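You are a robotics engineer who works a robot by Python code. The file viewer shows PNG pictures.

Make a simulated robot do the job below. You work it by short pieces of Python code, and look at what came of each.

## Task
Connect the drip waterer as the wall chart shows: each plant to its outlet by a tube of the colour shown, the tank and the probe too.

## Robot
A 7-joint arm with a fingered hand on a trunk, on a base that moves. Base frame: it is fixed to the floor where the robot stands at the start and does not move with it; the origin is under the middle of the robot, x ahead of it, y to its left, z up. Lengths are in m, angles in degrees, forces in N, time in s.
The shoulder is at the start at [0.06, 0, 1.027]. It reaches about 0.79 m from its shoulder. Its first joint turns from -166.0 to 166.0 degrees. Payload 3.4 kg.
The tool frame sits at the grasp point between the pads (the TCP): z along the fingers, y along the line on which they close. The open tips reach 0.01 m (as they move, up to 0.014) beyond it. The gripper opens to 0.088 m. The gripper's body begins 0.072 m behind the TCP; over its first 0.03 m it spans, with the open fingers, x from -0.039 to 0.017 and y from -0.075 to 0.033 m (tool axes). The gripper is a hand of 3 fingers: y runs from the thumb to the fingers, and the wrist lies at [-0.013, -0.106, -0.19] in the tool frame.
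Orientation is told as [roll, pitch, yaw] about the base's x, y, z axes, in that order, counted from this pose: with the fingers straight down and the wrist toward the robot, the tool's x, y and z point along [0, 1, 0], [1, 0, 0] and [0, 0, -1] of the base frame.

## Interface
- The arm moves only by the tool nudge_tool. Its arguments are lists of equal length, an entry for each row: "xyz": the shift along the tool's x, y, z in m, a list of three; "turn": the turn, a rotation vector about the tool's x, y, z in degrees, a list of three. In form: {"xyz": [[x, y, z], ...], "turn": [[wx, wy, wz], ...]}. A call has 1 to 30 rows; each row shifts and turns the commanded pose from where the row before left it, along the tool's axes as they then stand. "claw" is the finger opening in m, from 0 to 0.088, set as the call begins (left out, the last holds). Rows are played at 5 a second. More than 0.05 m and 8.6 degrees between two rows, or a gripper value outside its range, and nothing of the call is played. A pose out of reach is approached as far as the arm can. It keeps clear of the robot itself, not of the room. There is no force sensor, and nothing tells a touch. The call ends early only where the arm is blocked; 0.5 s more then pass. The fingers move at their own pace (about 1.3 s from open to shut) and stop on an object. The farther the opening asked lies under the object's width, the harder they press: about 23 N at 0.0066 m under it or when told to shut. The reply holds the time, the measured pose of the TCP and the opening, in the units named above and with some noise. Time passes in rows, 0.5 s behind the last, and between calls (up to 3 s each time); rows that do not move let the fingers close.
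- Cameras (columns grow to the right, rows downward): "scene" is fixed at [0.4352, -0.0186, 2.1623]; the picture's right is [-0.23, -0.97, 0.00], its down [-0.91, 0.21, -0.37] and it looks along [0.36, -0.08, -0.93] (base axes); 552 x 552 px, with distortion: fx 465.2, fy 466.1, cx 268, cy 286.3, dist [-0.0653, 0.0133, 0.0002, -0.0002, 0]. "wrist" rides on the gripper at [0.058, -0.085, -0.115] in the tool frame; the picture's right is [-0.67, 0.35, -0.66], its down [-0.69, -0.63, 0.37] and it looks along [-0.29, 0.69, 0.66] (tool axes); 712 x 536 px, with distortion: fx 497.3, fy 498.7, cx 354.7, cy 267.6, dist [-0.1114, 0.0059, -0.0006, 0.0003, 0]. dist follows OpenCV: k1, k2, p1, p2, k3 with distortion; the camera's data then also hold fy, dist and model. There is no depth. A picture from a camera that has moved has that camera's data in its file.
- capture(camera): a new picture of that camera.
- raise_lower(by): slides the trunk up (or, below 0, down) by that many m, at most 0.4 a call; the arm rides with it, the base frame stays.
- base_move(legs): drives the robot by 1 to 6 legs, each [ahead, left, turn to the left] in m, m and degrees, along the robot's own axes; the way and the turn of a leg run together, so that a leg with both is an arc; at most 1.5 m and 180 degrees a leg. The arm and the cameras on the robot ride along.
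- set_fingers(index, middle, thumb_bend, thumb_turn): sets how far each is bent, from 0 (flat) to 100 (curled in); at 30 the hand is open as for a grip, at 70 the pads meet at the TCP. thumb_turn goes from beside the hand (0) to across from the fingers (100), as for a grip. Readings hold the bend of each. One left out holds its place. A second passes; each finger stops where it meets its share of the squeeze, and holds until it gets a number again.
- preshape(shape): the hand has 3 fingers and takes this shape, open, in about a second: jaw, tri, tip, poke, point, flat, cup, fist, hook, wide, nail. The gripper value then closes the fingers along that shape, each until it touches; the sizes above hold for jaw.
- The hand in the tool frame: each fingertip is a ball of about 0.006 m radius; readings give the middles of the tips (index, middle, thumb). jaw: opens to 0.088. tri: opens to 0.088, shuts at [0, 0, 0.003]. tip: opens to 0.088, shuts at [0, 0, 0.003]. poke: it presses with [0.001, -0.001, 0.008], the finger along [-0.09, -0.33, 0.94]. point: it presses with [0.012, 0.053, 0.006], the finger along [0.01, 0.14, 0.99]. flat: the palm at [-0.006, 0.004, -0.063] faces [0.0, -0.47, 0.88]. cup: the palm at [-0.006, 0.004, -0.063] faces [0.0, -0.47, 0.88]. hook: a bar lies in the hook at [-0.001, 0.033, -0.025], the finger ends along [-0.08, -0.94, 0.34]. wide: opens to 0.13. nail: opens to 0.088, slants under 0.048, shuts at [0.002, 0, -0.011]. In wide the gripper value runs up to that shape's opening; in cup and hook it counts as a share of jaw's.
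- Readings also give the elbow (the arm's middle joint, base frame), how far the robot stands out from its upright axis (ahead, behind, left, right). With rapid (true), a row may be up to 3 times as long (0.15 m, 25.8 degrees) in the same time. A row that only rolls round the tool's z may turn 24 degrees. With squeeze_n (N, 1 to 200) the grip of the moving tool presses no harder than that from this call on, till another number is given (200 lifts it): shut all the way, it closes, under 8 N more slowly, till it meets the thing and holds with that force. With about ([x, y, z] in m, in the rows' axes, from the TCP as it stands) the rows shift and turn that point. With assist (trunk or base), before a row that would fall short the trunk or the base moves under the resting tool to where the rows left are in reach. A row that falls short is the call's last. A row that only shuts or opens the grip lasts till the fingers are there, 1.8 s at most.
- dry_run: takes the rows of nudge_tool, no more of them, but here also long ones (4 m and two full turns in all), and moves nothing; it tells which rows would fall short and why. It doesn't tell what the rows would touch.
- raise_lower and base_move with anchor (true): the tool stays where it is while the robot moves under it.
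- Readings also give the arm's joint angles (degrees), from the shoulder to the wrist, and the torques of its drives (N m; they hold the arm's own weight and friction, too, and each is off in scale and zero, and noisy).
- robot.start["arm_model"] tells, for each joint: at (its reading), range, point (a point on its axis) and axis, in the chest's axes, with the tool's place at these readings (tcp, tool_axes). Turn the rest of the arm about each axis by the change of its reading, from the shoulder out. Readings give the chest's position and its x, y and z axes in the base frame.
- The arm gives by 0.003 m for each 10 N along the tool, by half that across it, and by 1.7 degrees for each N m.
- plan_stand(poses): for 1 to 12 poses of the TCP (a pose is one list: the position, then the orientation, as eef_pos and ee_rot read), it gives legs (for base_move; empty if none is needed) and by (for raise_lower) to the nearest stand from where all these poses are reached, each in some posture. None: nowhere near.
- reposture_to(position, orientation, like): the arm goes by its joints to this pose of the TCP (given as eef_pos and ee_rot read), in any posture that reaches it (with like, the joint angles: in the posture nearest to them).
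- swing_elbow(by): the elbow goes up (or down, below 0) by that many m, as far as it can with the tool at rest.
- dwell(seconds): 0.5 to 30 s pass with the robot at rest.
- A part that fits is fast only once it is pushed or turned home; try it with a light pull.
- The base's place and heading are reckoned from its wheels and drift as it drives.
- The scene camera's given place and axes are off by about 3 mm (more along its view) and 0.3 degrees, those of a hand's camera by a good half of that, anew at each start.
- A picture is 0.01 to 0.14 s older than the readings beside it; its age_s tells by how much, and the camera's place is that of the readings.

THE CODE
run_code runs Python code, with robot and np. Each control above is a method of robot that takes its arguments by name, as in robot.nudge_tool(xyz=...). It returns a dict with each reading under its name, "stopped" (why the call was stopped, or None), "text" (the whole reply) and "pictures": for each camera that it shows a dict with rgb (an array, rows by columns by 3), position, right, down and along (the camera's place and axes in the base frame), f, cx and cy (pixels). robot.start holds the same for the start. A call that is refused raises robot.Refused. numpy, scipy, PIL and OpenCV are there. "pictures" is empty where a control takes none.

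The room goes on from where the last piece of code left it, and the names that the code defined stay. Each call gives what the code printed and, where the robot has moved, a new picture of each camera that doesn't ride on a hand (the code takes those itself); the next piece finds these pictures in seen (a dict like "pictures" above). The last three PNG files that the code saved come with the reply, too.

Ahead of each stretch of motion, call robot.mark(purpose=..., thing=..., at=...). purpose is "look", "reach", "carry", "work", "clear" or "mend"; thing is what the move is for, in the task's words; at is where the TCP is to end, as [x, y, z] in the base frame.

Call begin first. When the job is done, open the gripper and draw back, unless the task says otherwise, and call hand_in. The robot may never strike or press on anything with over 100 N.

Request:
begin()

```text
The code runs in /workdir/runs/start0.
clock: 0.0
eef_pos: [0.2351, -0.3076, 1.1939]
ee_rot: [-0.1, 0.0, 0.0]
finger_gap: 0.0874
shape: jaw
bend: [30.0, 30.0, 30.0, 97.0]
fingertips: [[0.0049, 0.0497, 0.002], [-0.0078, 0.0497, 0.0028], [0.0, -0.0501, 0.0019]]
joint angles: [52.7, -0.8, -24.4, 79.1, 35.6, 91.8, -72.8]
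joint torques: [1.4, -5.71, -0.39, -4.58, 0.42, -0.06, 0.0]
elbow: [0.065, -0.0302, 1.2873]
trunk travel left (down, up): [-0.5, 0.09]
robot x, y, heading: [-0.0014, -0.0008, 0.1]
stands out: [0.3, 0.245, 0.237, 0.364]
chest position: [-0.0013, -0.0003, 1.0265]
chest axes: [[1.0, 0.0, 0.0008], [0.0, 1.0, -0.0001], [-0.0008, 0.0001, 1.0]]
at 0 s; pictures: scene
```

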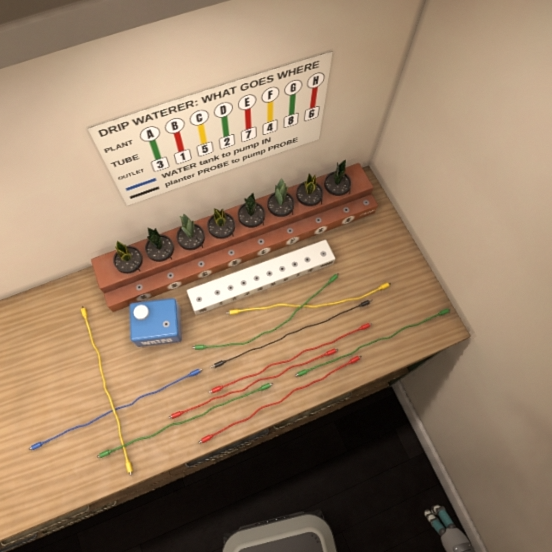

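```python
from PIL import Image
import cv2, json
s=robot.start
for k,v in s.items():
    if k!='pictures': print(k, ':', v)
p=s['pictures']['scene']
print({k:v for k,v in p.items() if k!='rgb'})
im=Image.fromarray(p['rgb'])
im.crop((70,30,400,350)).resize((1320,1280),Image.BICUBIC).save('a.png')
im.crop((10,250,470,490)).resize((1840,960),Image.BICUBIC).save('b.png')
r=robot.capture(camera='wrist')
print(r.keys())
w=r['pictures']['wrist']
print({k:v for k,v in w.items() if k!='rgb'})
Image.fromarray(w['rgb']).save('w.png')
```

```text
stopped : None
text : clock: 0.0
eef_pos: [0.2351, -0.3076, 1.1939]
ee_rot: [-0.1, 0.0, 0.0]
finger_gap: 0.0874
shape: jaw
bend: [30.0, 30.0, 30.0, 97.0]
fingertips: [[0.0049, 0.0497, 0.002], [-0.0078, 0.0497, 0.0028], [0.0, -0.0501, 0.0019]]
joint angles: [52.7, -0.8, -24.4, 79.1, 35.6, 91.8, -72.8]
joint torques: [1.4, -5.71, -0.39, -4.58, 0.42, -0.06, 0.0]
elbow: [0.065, -0.0302, 1.2873]
trunk travel left (down, up): [-0.5, 0.09]
robot x, y, heading: [-0.0014, -0.0008, 0.1]
stands out: [0.3, 0.245, 0.237, 0.364]
chest position: [-0.0013, -0.0003, 1.0265]
chest axes: [[1.0, 0.0, 0.0008], [0.0, 1.0, -0.0001], [-0.0008, 0.0001, 1.0]]
clock : 0.0
eef_pos : [0.2351, -0.3076, 1.1939]
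ee_rot : [-0.1, 0.0, 0.0]
finger_gap : 0.0874
shape : jaw
bend : [30.0, 30.0, 30.0, 97.0]
fingertips : [[0.0049, 0.0497, 0.002], [-0.0078, 0.0497, 0.0028], [0.0, -0.0501, 0.0019]]
joint angles : [52.7, -0.8, -24.4, 79.1, 35.6, 91.8, -72.8]
joint torques : [1.4, -5.71, -0.39, -4.58, 0.42, -0.06, 0.0]
elbow : [0.065, -0.0302, 1.2873]
trunk travel left (down, up) : [-0.5, 0.09]
robot x, y, heading : [-0.0014, -0.0008, 0.1]
stands out : [0.3, 0.245, 0.237, 0.364]
chest position : [-0.0013, -0.0003, 1.0265]
chest axes : [[1.0, 0.0, 0.0008], [0.0, 1.0, -0.0001], [-0.0008, 0.0001, 1.0]]
arm_model : {'at': [52.7, -0.83, -24.4, 79.08, 35.59, 91.75, -72.8], 'range': [[-164.0, 164.0], [-84.0, 118.0], [-147.0, 147.0], [2.0, 147.0], [-164.0, 164.0], [-115.0, 115.0], [-172.0, 172.0]], 'point': [[0.0607, -0.0001, -0.1532], [0.0608, -0.0001, 0.0003], [0.0602, 0.0008, 0.0784], [0.0664, -0.0305, 0.2611], [0.0863, -0.1187, 0.3147], [0.1323, -0.3204, 0.3574], [0.1744, -0.3204, 0.3015]], 'axis': [[-0.0008, 0.0001, -1.0], [0.7954, 0.606, -0.0006], [-0.008, 0.0114, 0.9999], [0.9747, 0.2234, 0.0052], [0.2177, -0.9548, 0.2021], [0.7634, 0.2957, 0.5742], [0.6011, -0.0001, -0.7991]], 'slides': [False, False, False, False, False, False, False], 'tcp': [0.238, -0.3078, 0.1675], 'tool_axes': [[0.0001, 1.0, -0.0001], [1.0, -0.0001, -0.0008], [-0.0008, -0.0001, -1.0]]}
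{'position': array([ 0.4352, -0.0186,  2.1623]), 'right': array([-0.2254, -0.9743,  0.    ]), 'down': array([-0.9053,  0.2094, -0.3697]), 'along': array([ 0.3602, -0.0833, -0.9292]), 'f': 465.2, 'cx': 268.0, 'cy': 286.3, 'fy': 466.1, 'dist': array([-0.0653,  0.0133,  0.0002, -0.0002,  0.    ]), 'model': 'radial', 'age_s': 0.044}
dict_keys(['stopped', 'text', 'taken', 'pictures'])
{'position': array([ 0.15  , -0.2513,  1.3092]), 'right': array([ 0.348 , -0.6706,  0.6551]), 'down': array([-0.6297, -0.685 , -0.3666]), 'along': array([ 0.6945, -0.2849, -0.6606]), 'f': 497.3, 'cx': 354.7, 'cy': 267.6, 'fy': 498.7, 'dist': array([-0.1114,  0.0059, -0.0006,  0.0003,  0.    ]), 'model': 'radial', 'age_s': 0.039}
at 0 s; pictures: a.png, b.png, w.png
```

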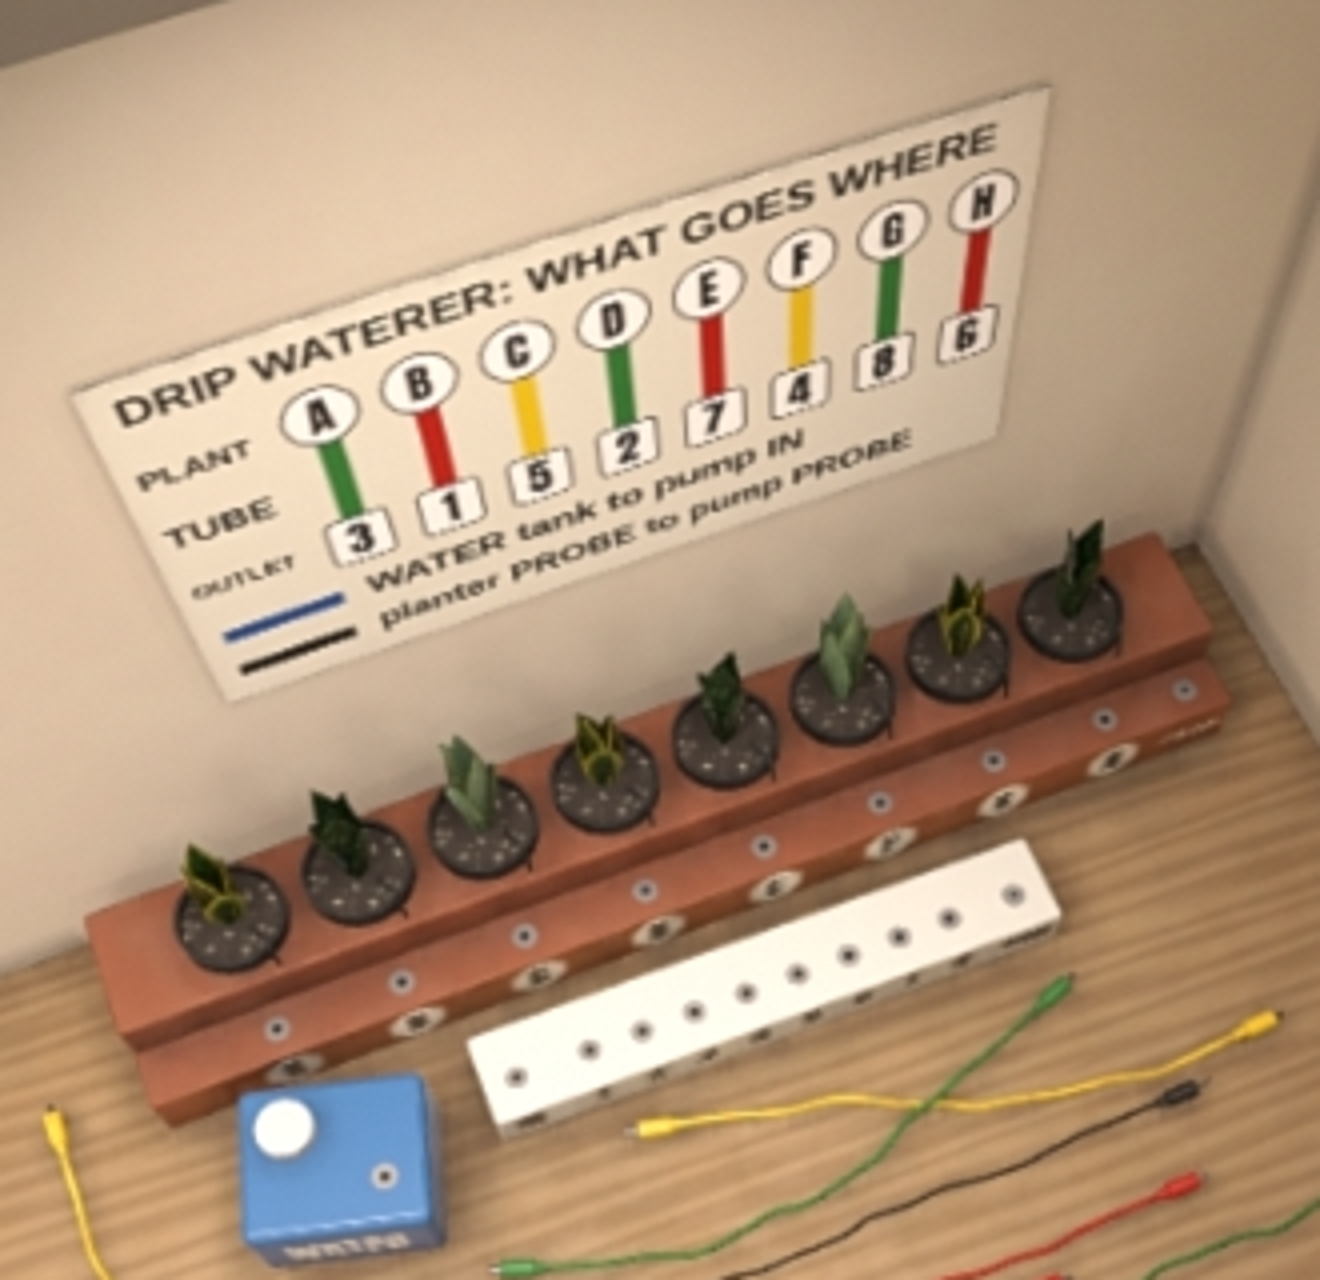

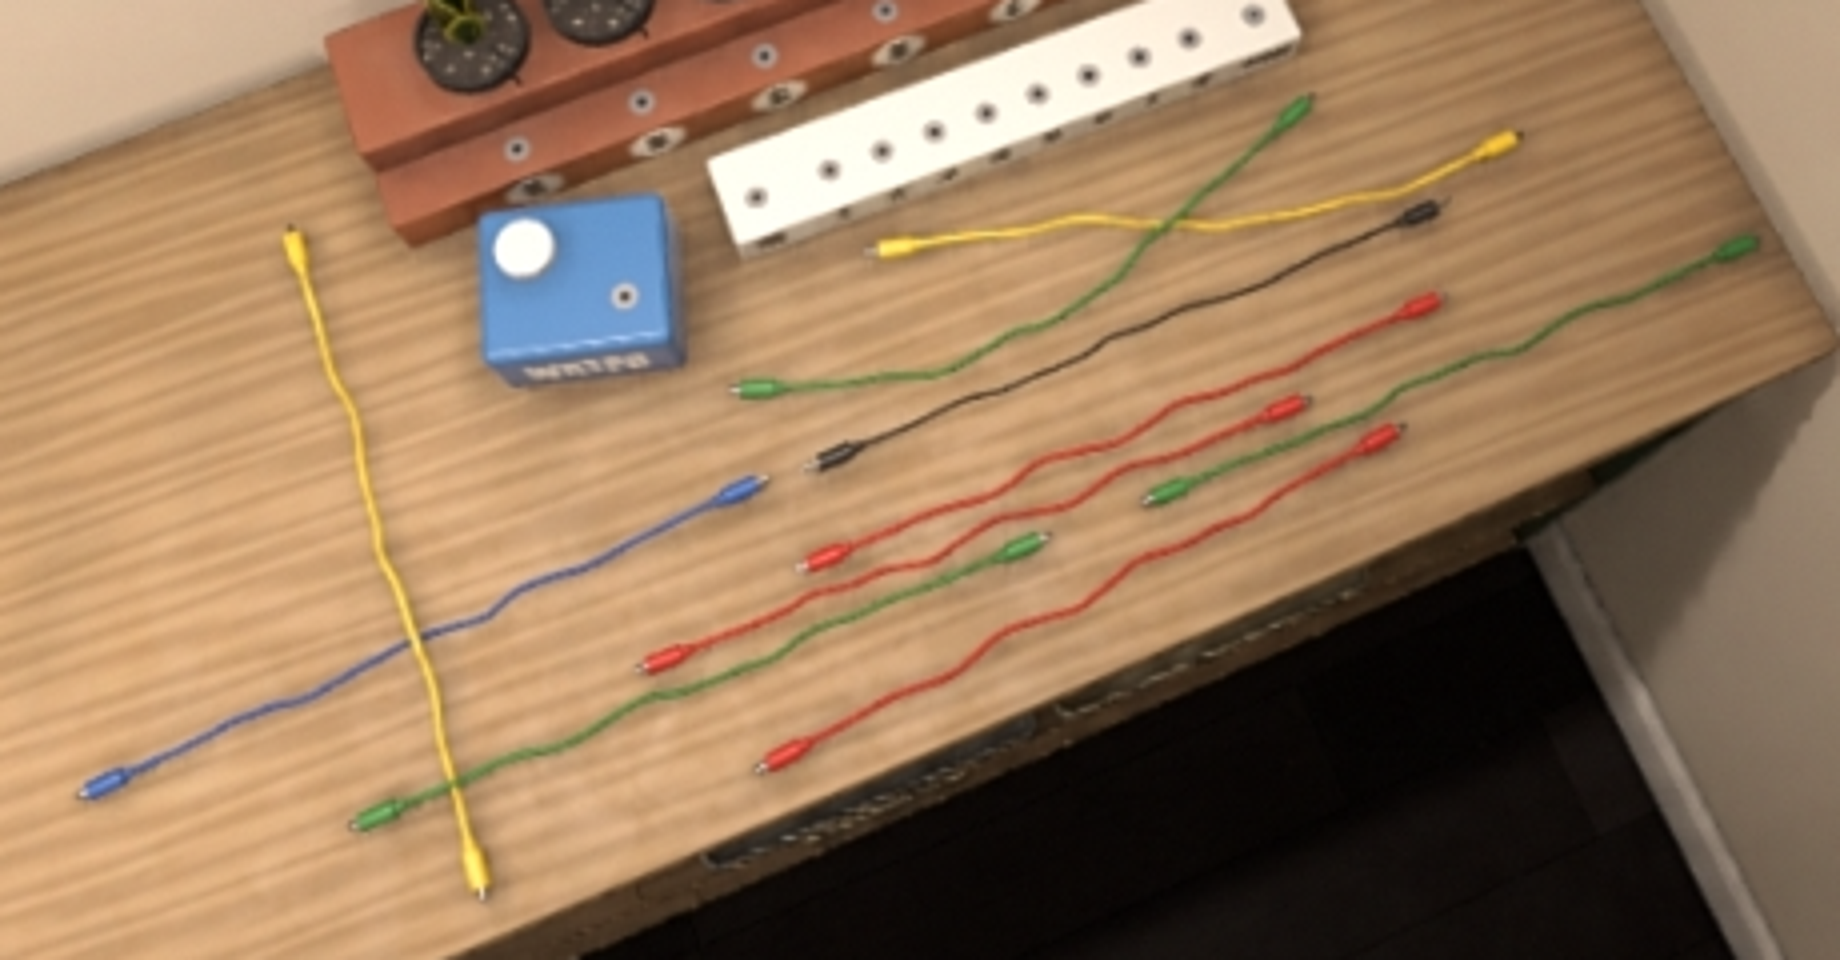

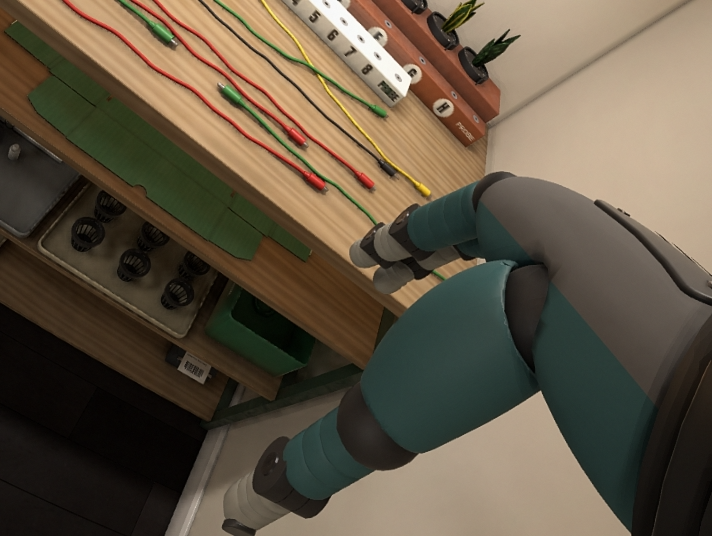

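```python
import numpy as np, cv2
from PIL import Image, ImageDraw
from scipy.spatial.transform import Rotation as Rot
from scipy.optimize import least_squares
np.set_printoptions(precision=4,suppress=True,linewidth=150)
def Kof(c): return np.array([[c['f'],0,c['cx']],[0,c['fy'],c['cy']],[0,0,1.]])
def Rof(c):
    M=np.array([c['right'],c['down'],c['along']],float).T
    u,_,vt=np.linalg.svd(M); return u@vt
def ray(c,uv):
    n=cv2.undistortPointsIter(np.array(uv,float).reshape(-1,1,2),Kof(c),np.array(c['dist'],float),None,None,(3,50,1e-10)).reshape(-1,2)
    d=np.c_[n,np.ones(len(n))]@Rof(c).T
    d/=np.linalg.norm(d,axis=1)[:,None]
    return d[0] if np.ndim(uv)==1 else d
def proj(c,P):
    P=np.array(P,float); one=P.ndim==1
    Q=(P.reshape(-1,3)-c['position'])@Rof(c)
    uv,_=cv2.projectPoints(Q,np.zeros(3),np.zeros(3),Kof(c),np.array(c['dist'],float))
    uv=uv.reshape(-1,2)
    return uv[0] if one else uv
def onz(c,uv,z):
    d=ray(c,uv); p=np.array(c['position'])
    t=(z-p[2])/d[...,2]
    return p+d*np.array(t)[...,None]
def tri(obs):
    A=np.zeros((3,3));b=np.zeros(3)
    for c,uv in obs:
        d=ray(c,uv);M=np.eye(3)-np.outer(d,d);A+=M;b+=M@c['position']
    P=np.linalg.solve(A,b)
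    return P,[np.round(proj(c,P)-uv,1) for c,uv in obs]
def zoom(c,box,s,name,marks=None,grid=None):
    x0,y0,x1,y1=[int(v) for v in box]
    rgb=c['rgb'] if isinstance(c,dict) else c
    im=Image.fromarray(np.clip(rgb,0,255).astype(np.uint8)).crop((x0,y0,x1,y1)).resize(((x1-x0)*s,(y1-y0)*s),Image.BICUBIC)
    d=ImageDraw.Draw(im)
    if grid:
        for x in range((x0//grid+1)*grid,x1,grid):
            X=(x-x0+.5)*s; d.line([X,0,X,8],fill=(0,255,255)); d.text((X+2,8),str(x),fill=(0,255,255))
        for y in range((y0//grid+1)*grid,y1,grid):
            Y=(y-y0+.5)*s; d.line([0,Y,8,Y],fill=(0,255,255)); d.text((10,Y-4),str(y),fill=(0,255,255))
    if marks is not None:
        for m in marks:
            X=(m[0]-x0+.5)*s;Y=(m[1]-y0+.5)*s
            d.line([X-5,Y,X+5,Y],fill=(255,0,255));d.line([X,Y-5,X,Y+5],fill=(255,0,255))
    if name: im.save(name)
    return im
def cap(cam,n=1):
    acc=None
    for i in range(n):
        c=robot.capture(camera=cam)['pictures'][cam]
        acc=c['rgb'].astype(float) if acc is None else acc+c['rgb']
    c=dict(c); c['rgb']=np.clip(acc/n+.5,0,255).astype(np.uint8); return c
S0=cap('scene',6); W0=cap('wrist',6)
zoom(W0,(200,0,530,230),5,'a.png',grid=20)
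zoom(S0,(230,180,480,390),6,'b.png',grid=20)
print(robot.capture(camera='scene')['text'])
```

```text
taken
at 0 s; pictures: a.png, b.png
```

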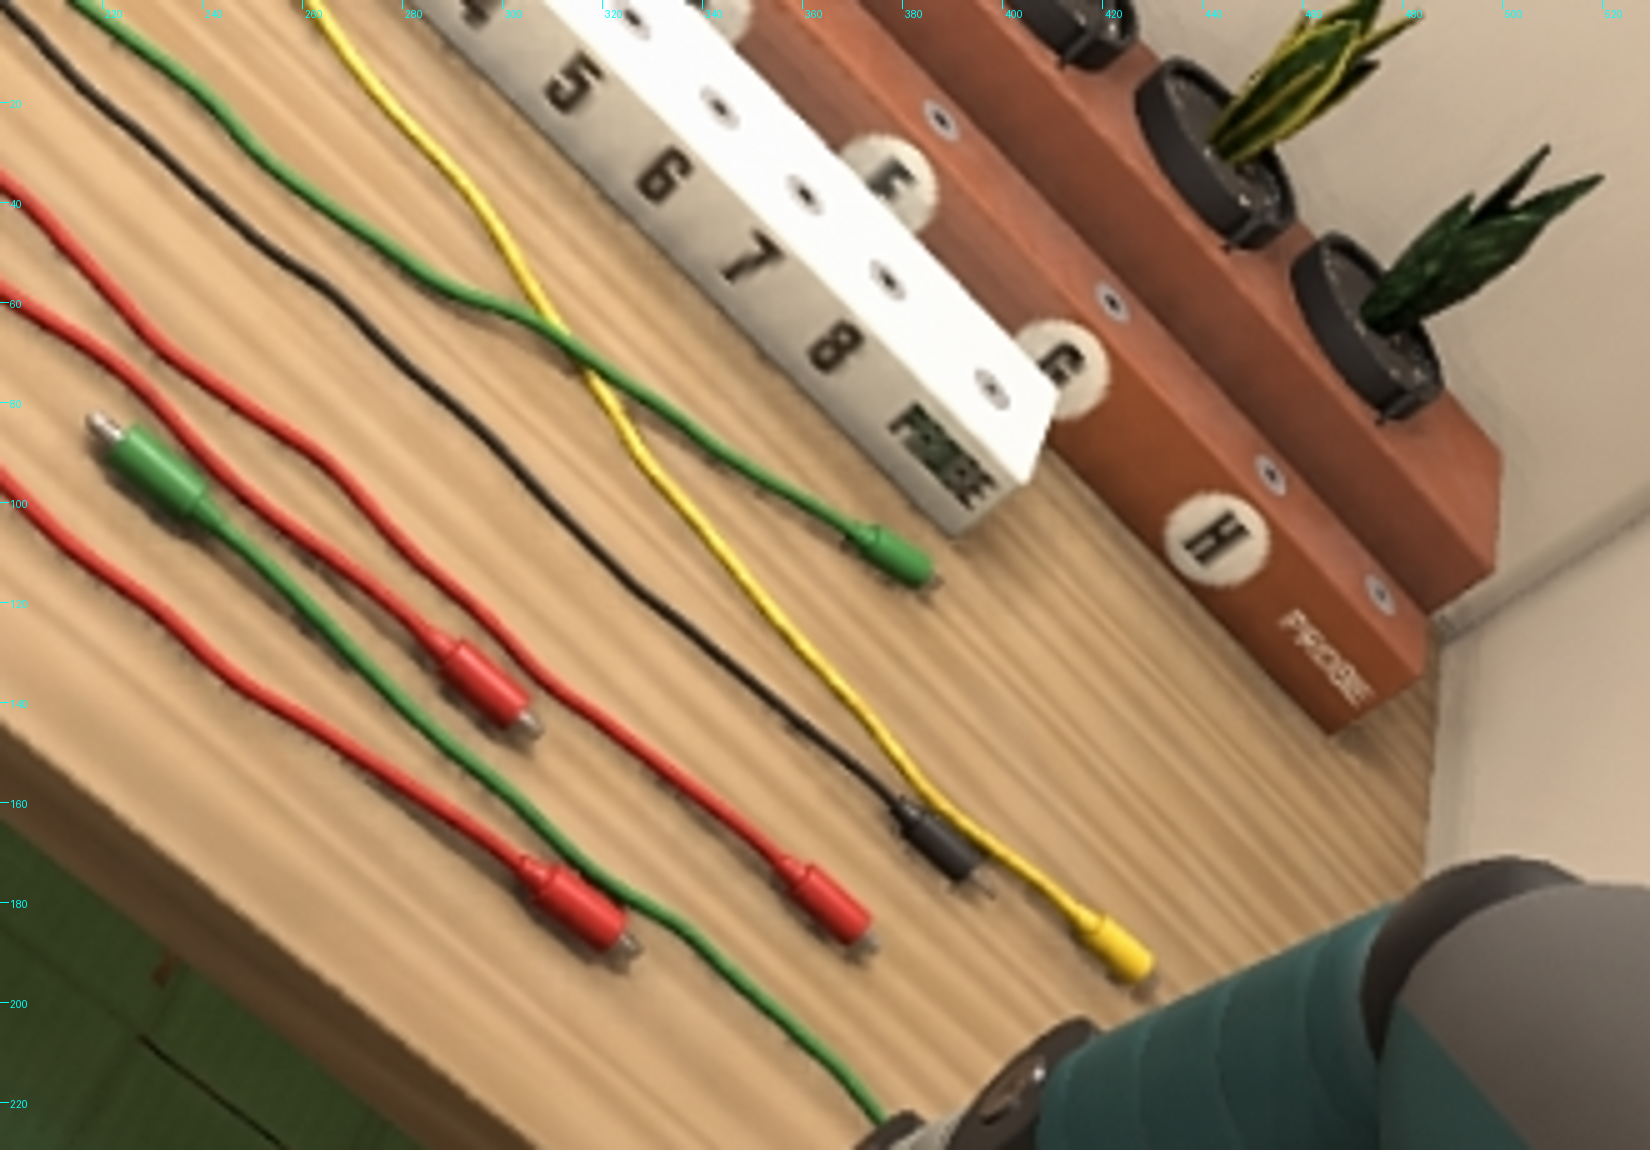

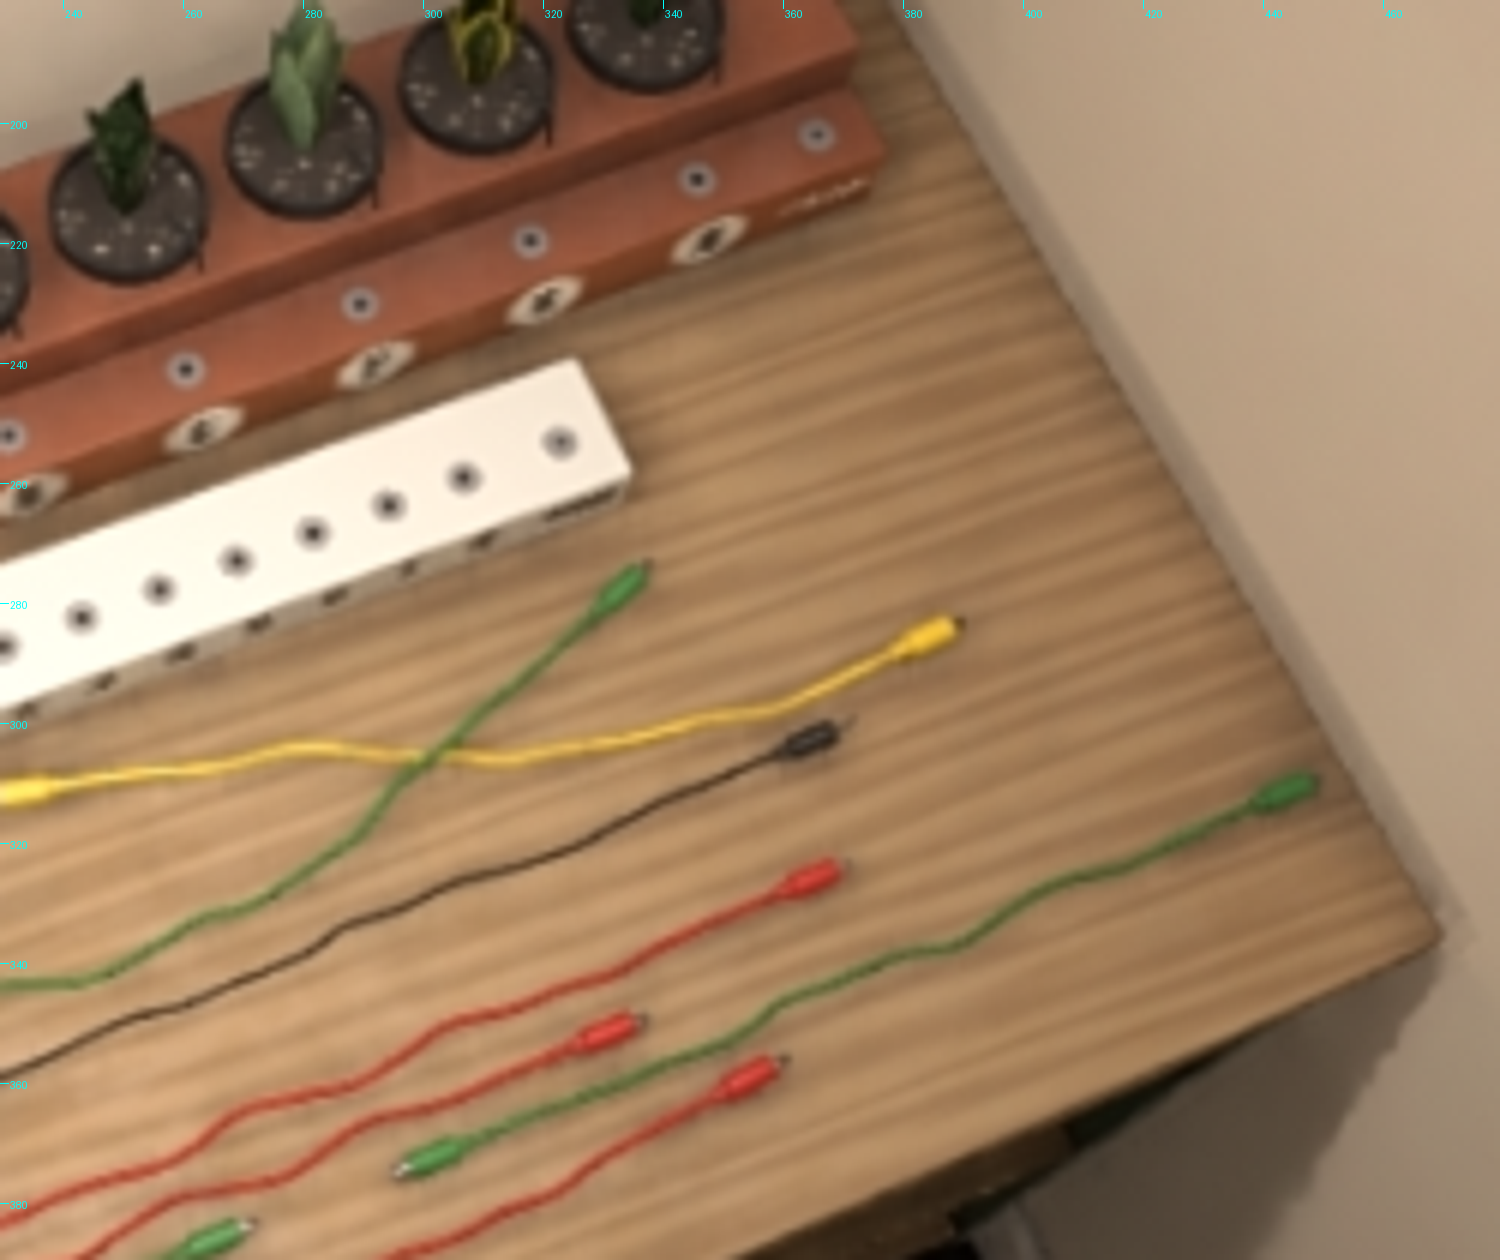

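```python
def A(x,y): return np.array([200+x/5-.5,y/5-.5])
def B(x,y): return np.array([230+x/6-.5,180+y/6-.5])
pairs={'pPROBE':(A(992,388),B(560,441)),'p8':(A(888,279),B(464,478)),'p7':(A(804,193),B(389,505)),'p6':(A(720,107),B(313,533)),
'PROBE':(A(1381,594),B(817,134)),'H':(A(1270,474),B(697,179)),'G':(A(1113,301),B(530,241)),'F':(A(941,119),B(360,303)),
'gplug':(A(897,558),B(624,585)),'yplug':(A(1120,951),B(930,634)),'kplug':(A(945,847),B(812,738)),'r1':(A(832,907),B(816,877)),'r2':(A(487,682),B(610,1030)),'r3':(A(585,909),B(752,1075)),'g2':(A(157,466),B(432,1159)),
'pumpcorner':(A(1027,483),B(632,470)),'pumpcorner2':(A(1062,392),B(576,358)),'ledge':(A(1424,672),B(886,152)),'top':(A(1494,570),B(856,42))}
for k,(a,b) in pairs.items():
    print(k,*tri([(W0,a),(S0,b)]))
zoom(S0,(20,230,280,490),6,'b.png',grid=20)
```

```text
pPROBE [ 0.9877 -0.3165  0.911 ] [array([-1. , -0.8]), array([ 0.7, -0.3])]
p8 [ 0.9785 -0.2645  0.9119] [array([-1. , -0.7]), array([ 0.7, -0.3])]
p7 [ 0.9728 -0.2245  0.9116] [array([-0.9, -0.6]), array([ 0.6, -0.3])]
p6 [ 0.9668 -0.1849  0.9115] [array([-1.1, -0.8]), array([ 0.7, -0.3])]
PROBE [ 1.1229 -0.4918  0.9214] [array([-0.8, -0.6]), array([ 0.7, -0.2])]
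H [ 1.1112 -0.423   0.9209] [array([-0.8, -0.6]), array([ 0.6, -0.2])]
G [ 1.0948 -0.3295  0.9219] [array([-1. , -0.7]), array([ 0.7, -0.3])]
F [ 1.0801 -0.2364  0.9212] [array([-0.9, -0.7]), array([ 0.6, -0.3])]
gplug [ 0.9187 -0.3342  0.8768] [array([-0.9, -0.7]), array([ 0.6, -0.2])]
yplug [ 0.8582 -0.4764  0.8778] [array([-1.2, -1. ]), array([ 0.9, -0.2])]
kplug [ 0.8193 -0.4028  0.8776] [array([-1.5, -1.1]), array([ 1. , -0.3])]
r1 [ 0.7509 -0.3827  0.8781] [array([-1.3, -0.9]), array([ 0.8, -0.2])]
r2 [ 0.7015 -0.2651  0.879 ] [array([-1.4, -0.9]), array([ 0.7, -0.3])]
r3 [ 0.6655 -0.3246  0.879 ] [array([-1.6, -1.1]), array([ 0.9, -0.3])]
g2 [ 0.6618 -0.1684  0.8799] [array([-1.7, -1. ]), array([ 0.7, -0.4])]
pumpcorner [ 0.9652 -0.3476  0.9089] [array([-1. , -0.7]), array([ 0.7, -0.2])]
pumpcorner2 [ 1.0305 -0.3372  0.9109] [array([-1.1, -0.8]), array([ 0.8, -0.3])]
ledge [ 1.1038 -0.5235  0.9228] [array([-1. , -0.8]), array([ 0.8, -0.2])]
top [ 1.153  -0.5169  0.9537] [array([-1.1, -0.9]), array([ 1. , -0.2])]
at 0 s; pictures: b.png
```

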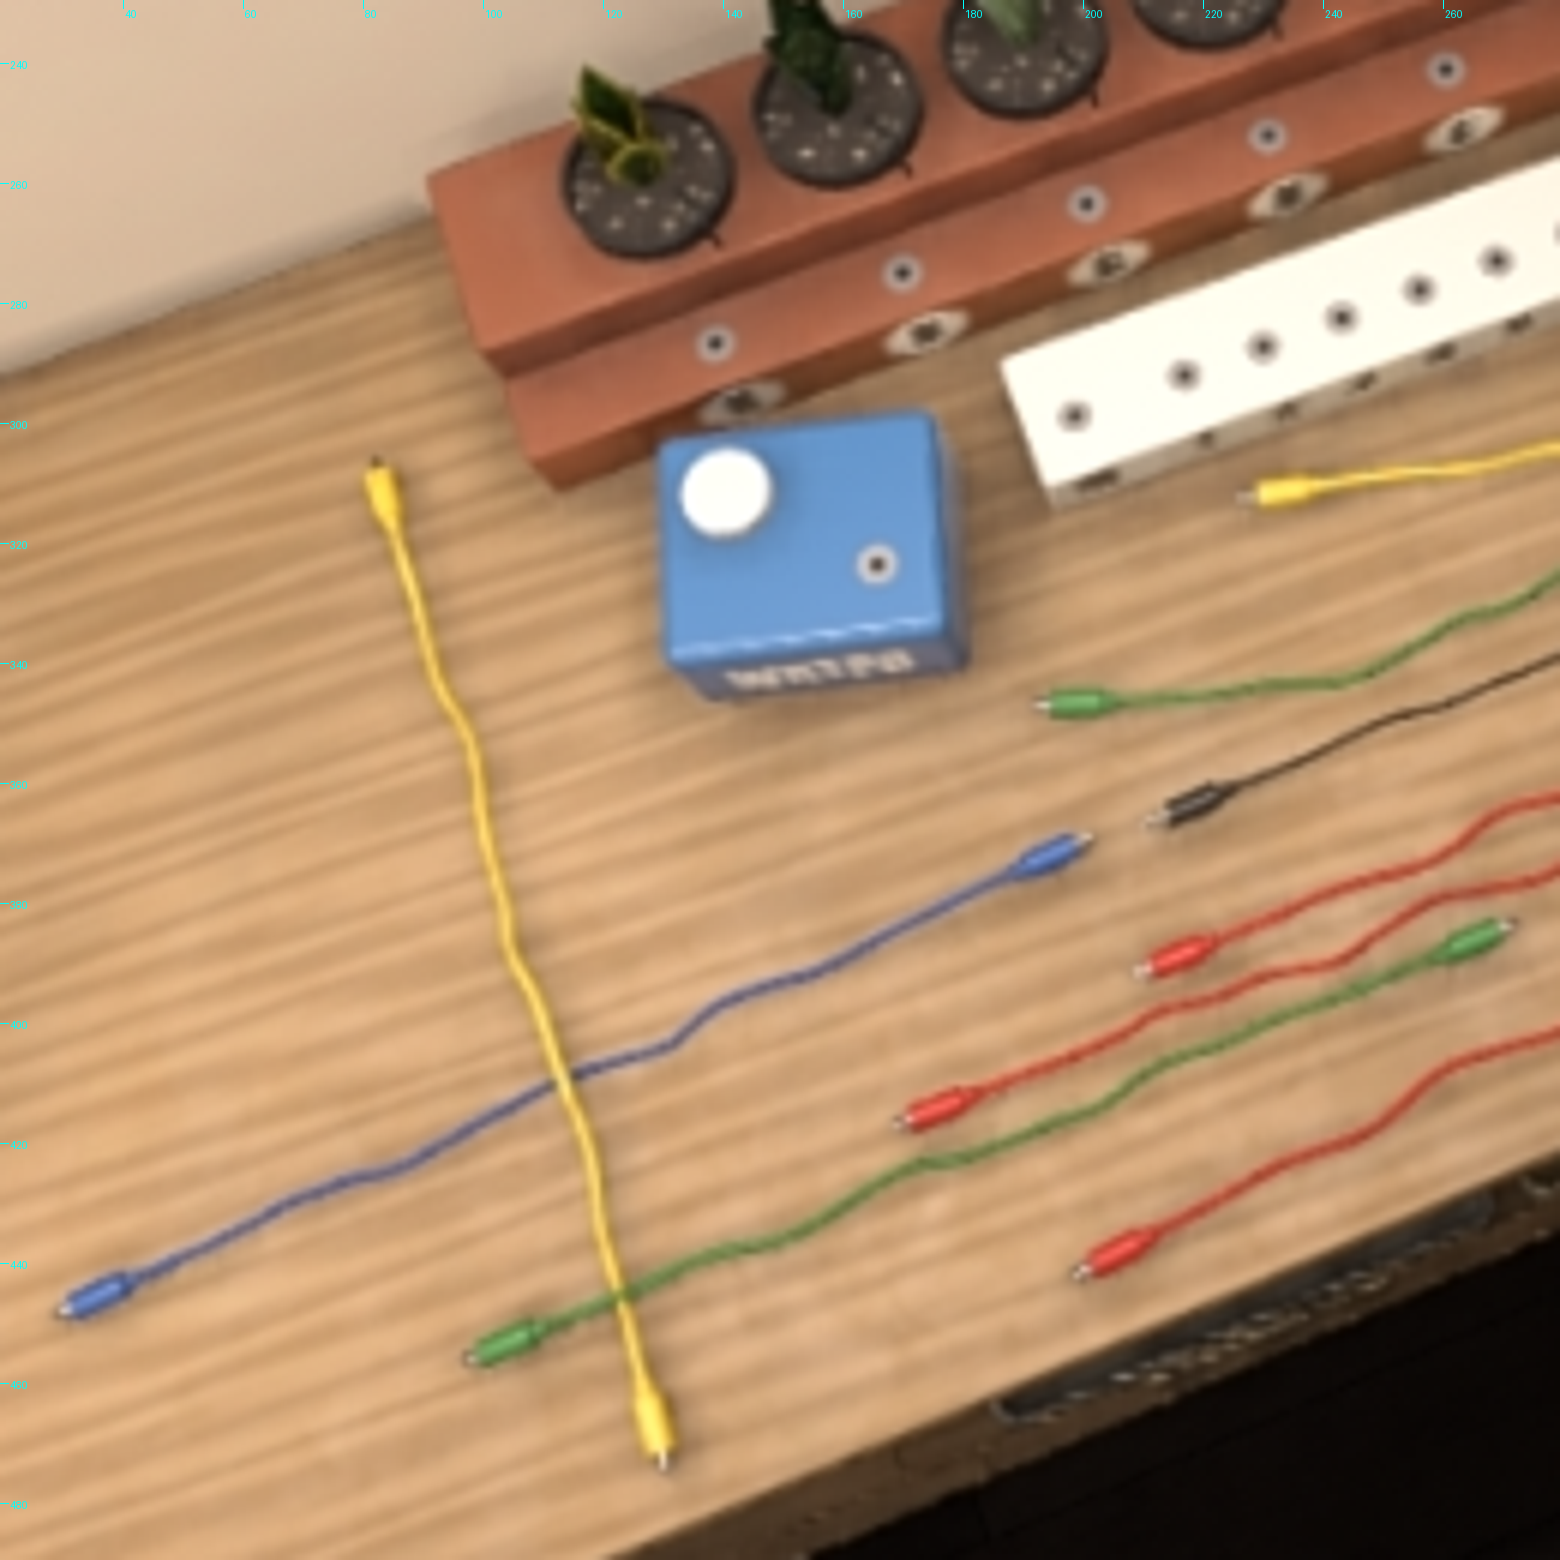

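```python
def ortho(c,z,xr,yr,res,name=None,grid=0.1,marks=None):
    xs=np.arange(xr[1],xr[0],-res); ys=np.arange(yr[1],yr[0],-res)
    Y,X=np.meshgrid(ys,xs)
    P=np.c_[X.ravel(),Y.ravel(),np.full(X.size,z)]
    Q=(P-c['position'])@Rof(c); x=Q[:,0]/Q[:,2]; y=Q[:,1]/Q[:,2]
    k1,k2,p1,p2,k3=c['dist']; r2=x*x+y*y; f=1+k1*r2+k2*r2**2
    u=(x*f+2*p1*x*y+p2*(r2+2*x*x))*c['f']+c['cx']; v=(y*f+p1*(r2+2*y*y)+2*p2*x*y)*c['fy']+c['cy']
    bad=(Q[:,2]<=0)|(r2>1.3); u[bad]=-10
    img=cv2.remap(c['rgb'],u.reshape(X.shape).astype(np.float32),v.reshape(X.shape).astype(np.float32),cv2.INTER_CUBIC)
    im=Image.fromarray(img); d=ImageDraw.Draw(im)
    if grid:
        for gx in np.arange(np.ceil(xr[0]/grid)*grid,xr[1],grid):
            r=(xr[1]-gx)/res; d.line([0,r,12,r],fill=(0,255,255)); d.text((14,r-5),'%.3f'%gx,fill=(0,255,255))
            for gy in np.arange(np.ceil(yr[0]/grid)*grid,yr[1],grid):
                cc=(yr[1]-gy)/res; d.line([cc-2,r,cc+2,r],fill=(0,255,255)); d.line([cc,r-2,cc,r+2],fill=(0,255,255))
        for gy in np.arange(np.ceil(yr[0]/grid)*grid,yr[1],grid):
            cc=(yr[1]-gy)/res; d.line([cc,0,cc,12],fill=(0,255,255)); d.text((cc-12,14),'%.3f'%gy,fill=(0,255,255))
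    if marks is not None:
        for m in marks:
            r=(xr[1]-m[0])/res; cc=(yr[1]-m[1])/res
            d.line([cc-5,r,cc+5,r],fill=(255,0,255)); d.line([cc,r-5,cc,r+5],fill=(255,0,255))
    if name: im.save(name)
    return im
ortho(S0,0.875,(0.1,1.35),(-0.8,0.7),0.001,'a.png')
def C(x,y): return np.array([20+x/6-.5,230+y/6-.5])
for k,uv in dict(A=C(715,343),B=C(902,273),C=C(1086,204),D=C(1267,136),E=C(1445,69),F=B(360,303),G=B(530,241),H=B(697,179),PR=B(817,134)).items(): print(k,onz(S0,uv,0.9215))
for k,uv in dict(IN=C(1074,415),p1=C(1184,374),p2=C(1263,346),p3=C(1342,317),p4=C(1419,289),p5=C(1496,261),p6=B(313,533),p7=B(389,505),p8=B(464,478),pr=B(560,441)).items(): print(k,onz(S0,uv,0.9115))
for z in (0.93,0.95,0.97,0.99): print(z,onz(S0,C(876,565),z),onz(S0,C(672,660),z),onz(S0,C(945,635),z))
print(onz(S0,C(708,698),0.87),onz(S0,C(970,665),0.87))
```

```text
A [0.9992 0.2338 0.9215]
B [1.0149 0.1402 0.9215]
C [1.0308 0.0468 0.9215]
D [ 1.0468 -0.0467  0.9215]
E [ 1.063  -0.1403  0.9215]
F [ 1.0794 -0.2343  0.9215]
G [ 1.0947 -0.3272  0.9215]
H [ 1.1107 -0.4208  0.9215]
PR [ 1.1227 -0.4895  0.9215]
IN [0.9279 0.072  0.9115]
p1 [0.9366 0.0168 0.9115]
p2 [ 0.9422 -0.023   0.9115]
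p3 [ 0.9484 -0.0633  0.9115]
p4 [ 0.9543 -0.1028  0.9115]
p5 [ 0.9603 -0.1426  0.9115]
p6 [ 0.9663 -0.1827  0.9115]
p7 [ 0.9725 -0.2227  0.9115]
p8 [ 0.9783 -0.2624  0.9115]
pr [ 0.9871 -0.3141  0.9115]
0.93 [0.8685 0.1728 0.93  ] [0.8446 0.2711 0.93  ] [0.8283 0.1468 0.93  ]
0.95 [0.8615 0.1697 0.95  ] [0.8379 0.2664 0.95  ] [0.822  0.1441 0.95  ]
0.97 [0.8545 0.1666 0.97  ] [0.8313 0.2617 0.97  ] [0.8156 0.1414 0.97  ]
0.99 [0.8474 0.1635 0.99  ] [0.8246 0.257  0.99  ] [0.8092 0.1387 0.99  ]
[0.842  0.2706 0.87  ] [0.8302 0.1455 0.87  ]
at 0 s; pictures: a.png
```

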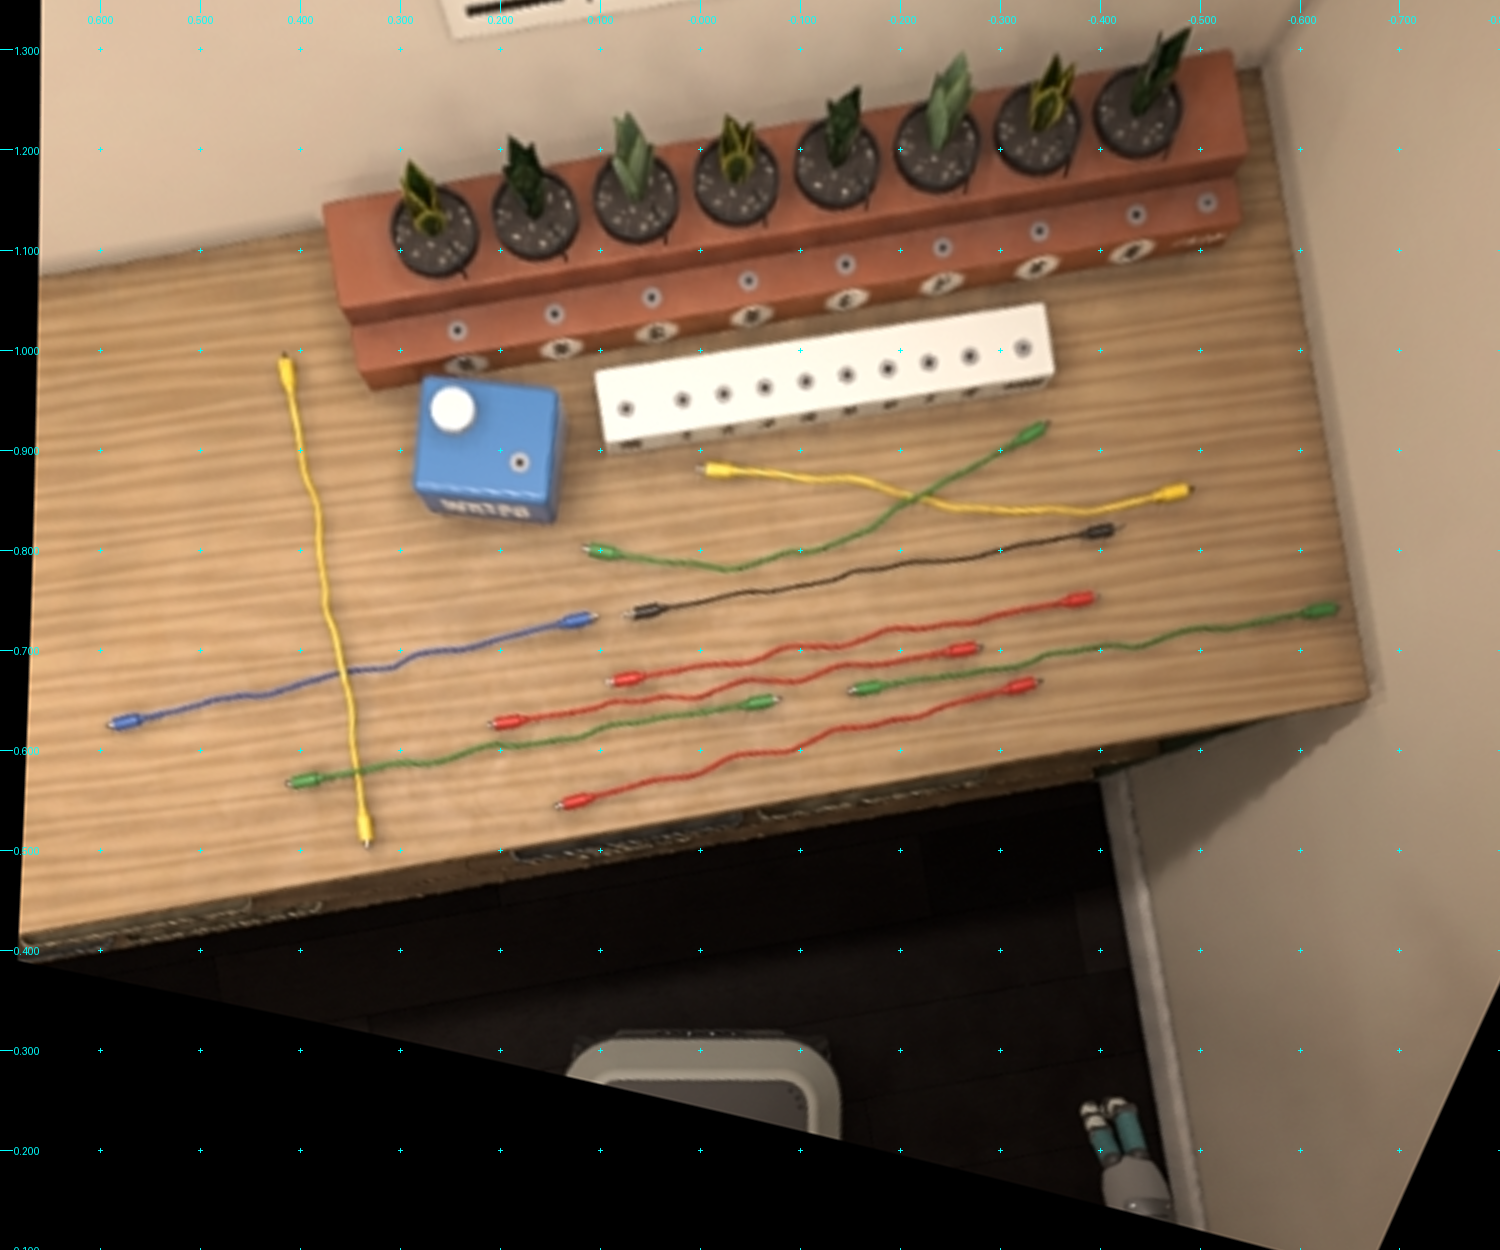

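```python
AM=robot.start['arm_model']
Q0=np.array(AM['at']);QR=np.array(AM['range']);JP=np.array(AM['point']);JA=np.array(AM['axis']);JA/=np.linalg.norm(JA,axis=1)[:,None]
T0p=np.array(AM['tcp']);T0R=np.array(AM['tool_axes']).T
def rv(a,ang):
    K=np.array([[0,-a[2],a[1]],[a[2],0,-a[0]],[-a[1],a[0],0]]);return np.eye(3)+np.sin(ang)*K+(1-np.cos(ang))*K@K
def fk(q,full=False):
    R=np.eye(3);t=np.zeros(3);pts=[];axs=[]
    for i in range(7):
        pts.append(R@JP[i]+t);axs.append(R@JA[i])
        Ri=rv(JA[i],np.radians(q[i]-Q0[i]));t=t+R@(JP[i]-Ri@JP[i]);R=R@Ri
    if full: return R@T0p+t,R@T0R,np.array(pts),np.array(axs)
    return R@T0p+t,R@T0R
def ik(p,R,q,it=60,center=0.0):
    q=np.array(q,float);mid=QR.mean(1);hw=(QR[:,1]-QR[:,0])/2
    for k in range(it):
        pp,RR,pts,axs=fk(q,True)
        e=np.r_[p-pp,0.2*Rot.from_matrix(R@RR.T).as_rotvec()]
        if np.linalg.norm(e)<1e-4 and (center==0 or k>it//2): break
        J=np.r_[np.cross(axs,pp-pts).T,0.2*axs.T]
        Ji=J.T@np.linalg.inv(J@J.T+2e-4*np.eye(6))
        dq=Ji@e
        if center and k<it-10: dq+=(np.eye(7)-np.linalg.pinv(J)@J)@(-center*((q-mid)/hw)**5)
        m=np.abs(dq).max()
        if m>0.3: dq*=0.3/m
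        q=np.clip(q+np.degrees(dq),QR[:,0],QR[:,1])
    return q,np.linalg.norm(e)
RB=np.array([[0,1,0],[1,0,0],[0,0,-1.]]).T
def R_from_rpy(r): return Rot.from_euler('xyz',r,degrees=True).as_matrix()@RB
def rpy_from_R(R): return Rot.from_matrix(R@RB.T).as_euler('xyz',degrees=True)
def Rz(d): return rv(np.array([0,0,1.]),np.radians(d))
UP=np.array([0,0,1.])
def Rpick(az,al,roll=0):
    # pin points along azimuth az; pin in tool = (-cos al,0,sin al)
    d=np.array([np.cos(np.radians(az)),np.sin(np.radians(az)),0]);a=np.radians(al)
    z=-UP*np.cos(a)+d*np.sin(a);x=-d*np.cos(a)-UP*np.sin(a)
    return rv(d,np.radians(roll))@np.c_[x,np.cross(z,x),z]
def Rins(phi,al):
    h=np.array([np.cos(np.radians(phi)),np.sin(np.radians(phi)),0]);a=np.radians(al)
    z=h*np.cos(a)-UP*np.sin(a);x=UP*np.cos(a)+h*np.sin(a)
    return np.c_[x,np.cross(z,x),z]
print(fk(Q0,True))
# robot-centred frame: chest at u=0.26
def test(name,p,R,zc=1.1):
    best=[]
    rng=np.random.default_rng(0)
    for k in range(12):
        q=np.array([rng.uniform(-60,60),rng.uniform(0,70),rng.uniform(-90,90),rng.uniform(20,100),rng.uniform(-120,120),rng.uniform(-90,90),rng.uniform(-150,150)])
        q,e=ik(np.array(p)-[0.26,0,zc],R,q,80,0.3)
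        if e<1e-3:
            m=np.min(np.minimum(q-QR[:,0],QR[:,1]-q)); el=fk(q,True)[2][3][2]+zc
            best.append((round(m),np.round(q).astype(int).tolist(),round(el,2)))
    best.sort(reverse=True); print(name,p,len(best)); 
    for b in best[:4]: print('    ',b)
test('pickR',[0.7,-0.15,0.88],Rpick(-90,30))
test('pickL',[0.7,0.2,0.88],Rpick(90,30))
test('pickL',[0.8,0.2,0.88],Rpick(90,30))
test('pickNear',[0.65,0.0,0.88],Rpick(180,30))
test('ins',[1.025,0,0.94],Rins(35,30))
test('ins',[1.025,-0.2,0.94],Rins(15,30))
test('ins',[0.925,0,0.93],Rins(35,30))
for i in range(3):
    c=robot.capture(camera='wrist')['pictures']['wrist'];print(c['position'],c['along'])
```

```text
(array([ 0.238 , -0.3078,  0.1675]), array([[ 0.0001,  1.    , -0.0008],
       [ 1.    , -0.0001, -0.0001],
       [-0.0001, -0.0008, -1.    ]]), array([[ 0.0607, -0.0001, -0.1532],
       [ 0.0608, -0.0001,  0.0003],
       [ 0.0602,  0.0008,  0.0784],
       [ 0.0664, -0.0305,  0.2611],
       [ 0.0863, -0.1187,  0.3147],
       [ 0.1323, -0.3204,  0.3574],
       [ 0.1744, -0.3204,  0.3015]]), array([[-0.0008,  0.0001, -1.    ],
       [ 0.7954,  0.606 , -0.0006],
       [-0.008 ,  0.0114,  0.9999],
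       [ 0.9747,  0.2234,  0.0052],
       [ 0.2177, -0.9549,  0.2021],
       [ 0.7634,  0.2957,  0.5742],
       [ 0.6011, -0.0001, -0.7991]]))
pickR [0.7, -0.15, 0.88] 10
     (12, [122, -69, 106, 135, 136, 36, -118], np.float64(1.19))
     (12, [63, 35, 50, 135, -134, 41, 88], np.float64(1.3))
     (12, [52, 29, 39, 135, 44, -36, -84], np.float64(1.31))
     (12, [51, 29, 38, 135, 44, -36, -83], np.float64(1.32))
pickL [0.7, 0.2, 0.88] 12
     (23, [25, 86, 76, 73, -37, 89, -149], np.float64(1.11))
     (23, [25, 86, 76, 73, -37, 89, -149], np.float64(1.11))
     (22, [25, 86, 76, 73, -36, 89, -150], np.float64(1.11))
     (21, [25, 84, 74, 73, -34, 88, -151], np.float64(1.12))
pickL [0.8, 0.2, 0.88] 0
pickNear [0.65, 0.0, 0.88] 9
     (42, [-47, 52, -41, 98, -1, 73, 89], np.float64(1.24))
     (41, [-57, 62, -56, 98, 13, 74, 78], np.float64(1.21))
     (39, [-26, 44, -14, 98, -21, 76, 104], np.float64(1.27))
     (39, [-61, 68, -63, 98, 22, 76, 71], np.float64(1.18))
ins [1.025, 0, 0.94] 12
     (57, [5, 61, 6, 69, 19, -18, 49], np.float64(1.2))
     (57, [1, 61, 0, 69, 15, -17, 59], np.float64(1.2))
     (54, [17, 64, 26, 69, 28, -22, 24], np.float64(1.19))
     (14, [-33, 83, -66, 69, 150, 24, -14], np.float64(1.12))
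ins [1.025, -0.2, 0.94] 12
     (50, [23, 68, 14, 56, 47, -18, 16], np.float64(1.17))
     (50, [9, 68, -12, 56, 38, -10, 49], np.float64(1.17))
     (49, [5, 69, -21, 56, 26, -8, 68], np.float64(1.16))
     (30, [-12, 86, -66, 56, 134, 15, 4], np.float64(1.11))
ins [0.925, 0, 0.93] 7
     (45, [23, 49, 25, 102, 13, -37, 44], np.float64(1.25))
     (45, [16, 47, 17, 102, 11, -36, 52], np.float64(1.25))
     (45, [10, 46, 9, 102, 9, -35, 58], np.float64(1.26))
     (4, [-57, 114, -91, 102, -17, -47, -165], np.float64(0.99))
[ 0.15   -0.2513  1.3092] [ 0.6945 -0.2849 -0.6606]
[ 0.15   -0.2513  1.3092] [ 0.6945 -0.2849 -0.6606]
[ 0.15   -0.2513  1.3092] [ 0.6945 -0.2849 -0.6606]
at 0 s; pictures: none, as the robot has not moved
```

```python
zoom(W0,(200,160,560,536),4,'a.png',marks=[proj(W0,np.array(s['eef_pos'])+R_from_rpy(s['ee_rot'])@np.array(t)) for t in s['fingertips']],grid=20)
g=dict(S0);g['rgb']=(255*(S0['rgb']/255.)**0.5).astype(np.uint8)
zoom(g,(150,340,500,552),4,'b.png',grid=20)
g=dict(W0);g['rgb']=(255*(W0['rgb']/255.)**0.55).astype(np.uint8)
zoom(g,(0,0,450,536),3,'c.png',grid=20)
```

```text
at 0 s; pictures: a.png, b.png, c.png
```

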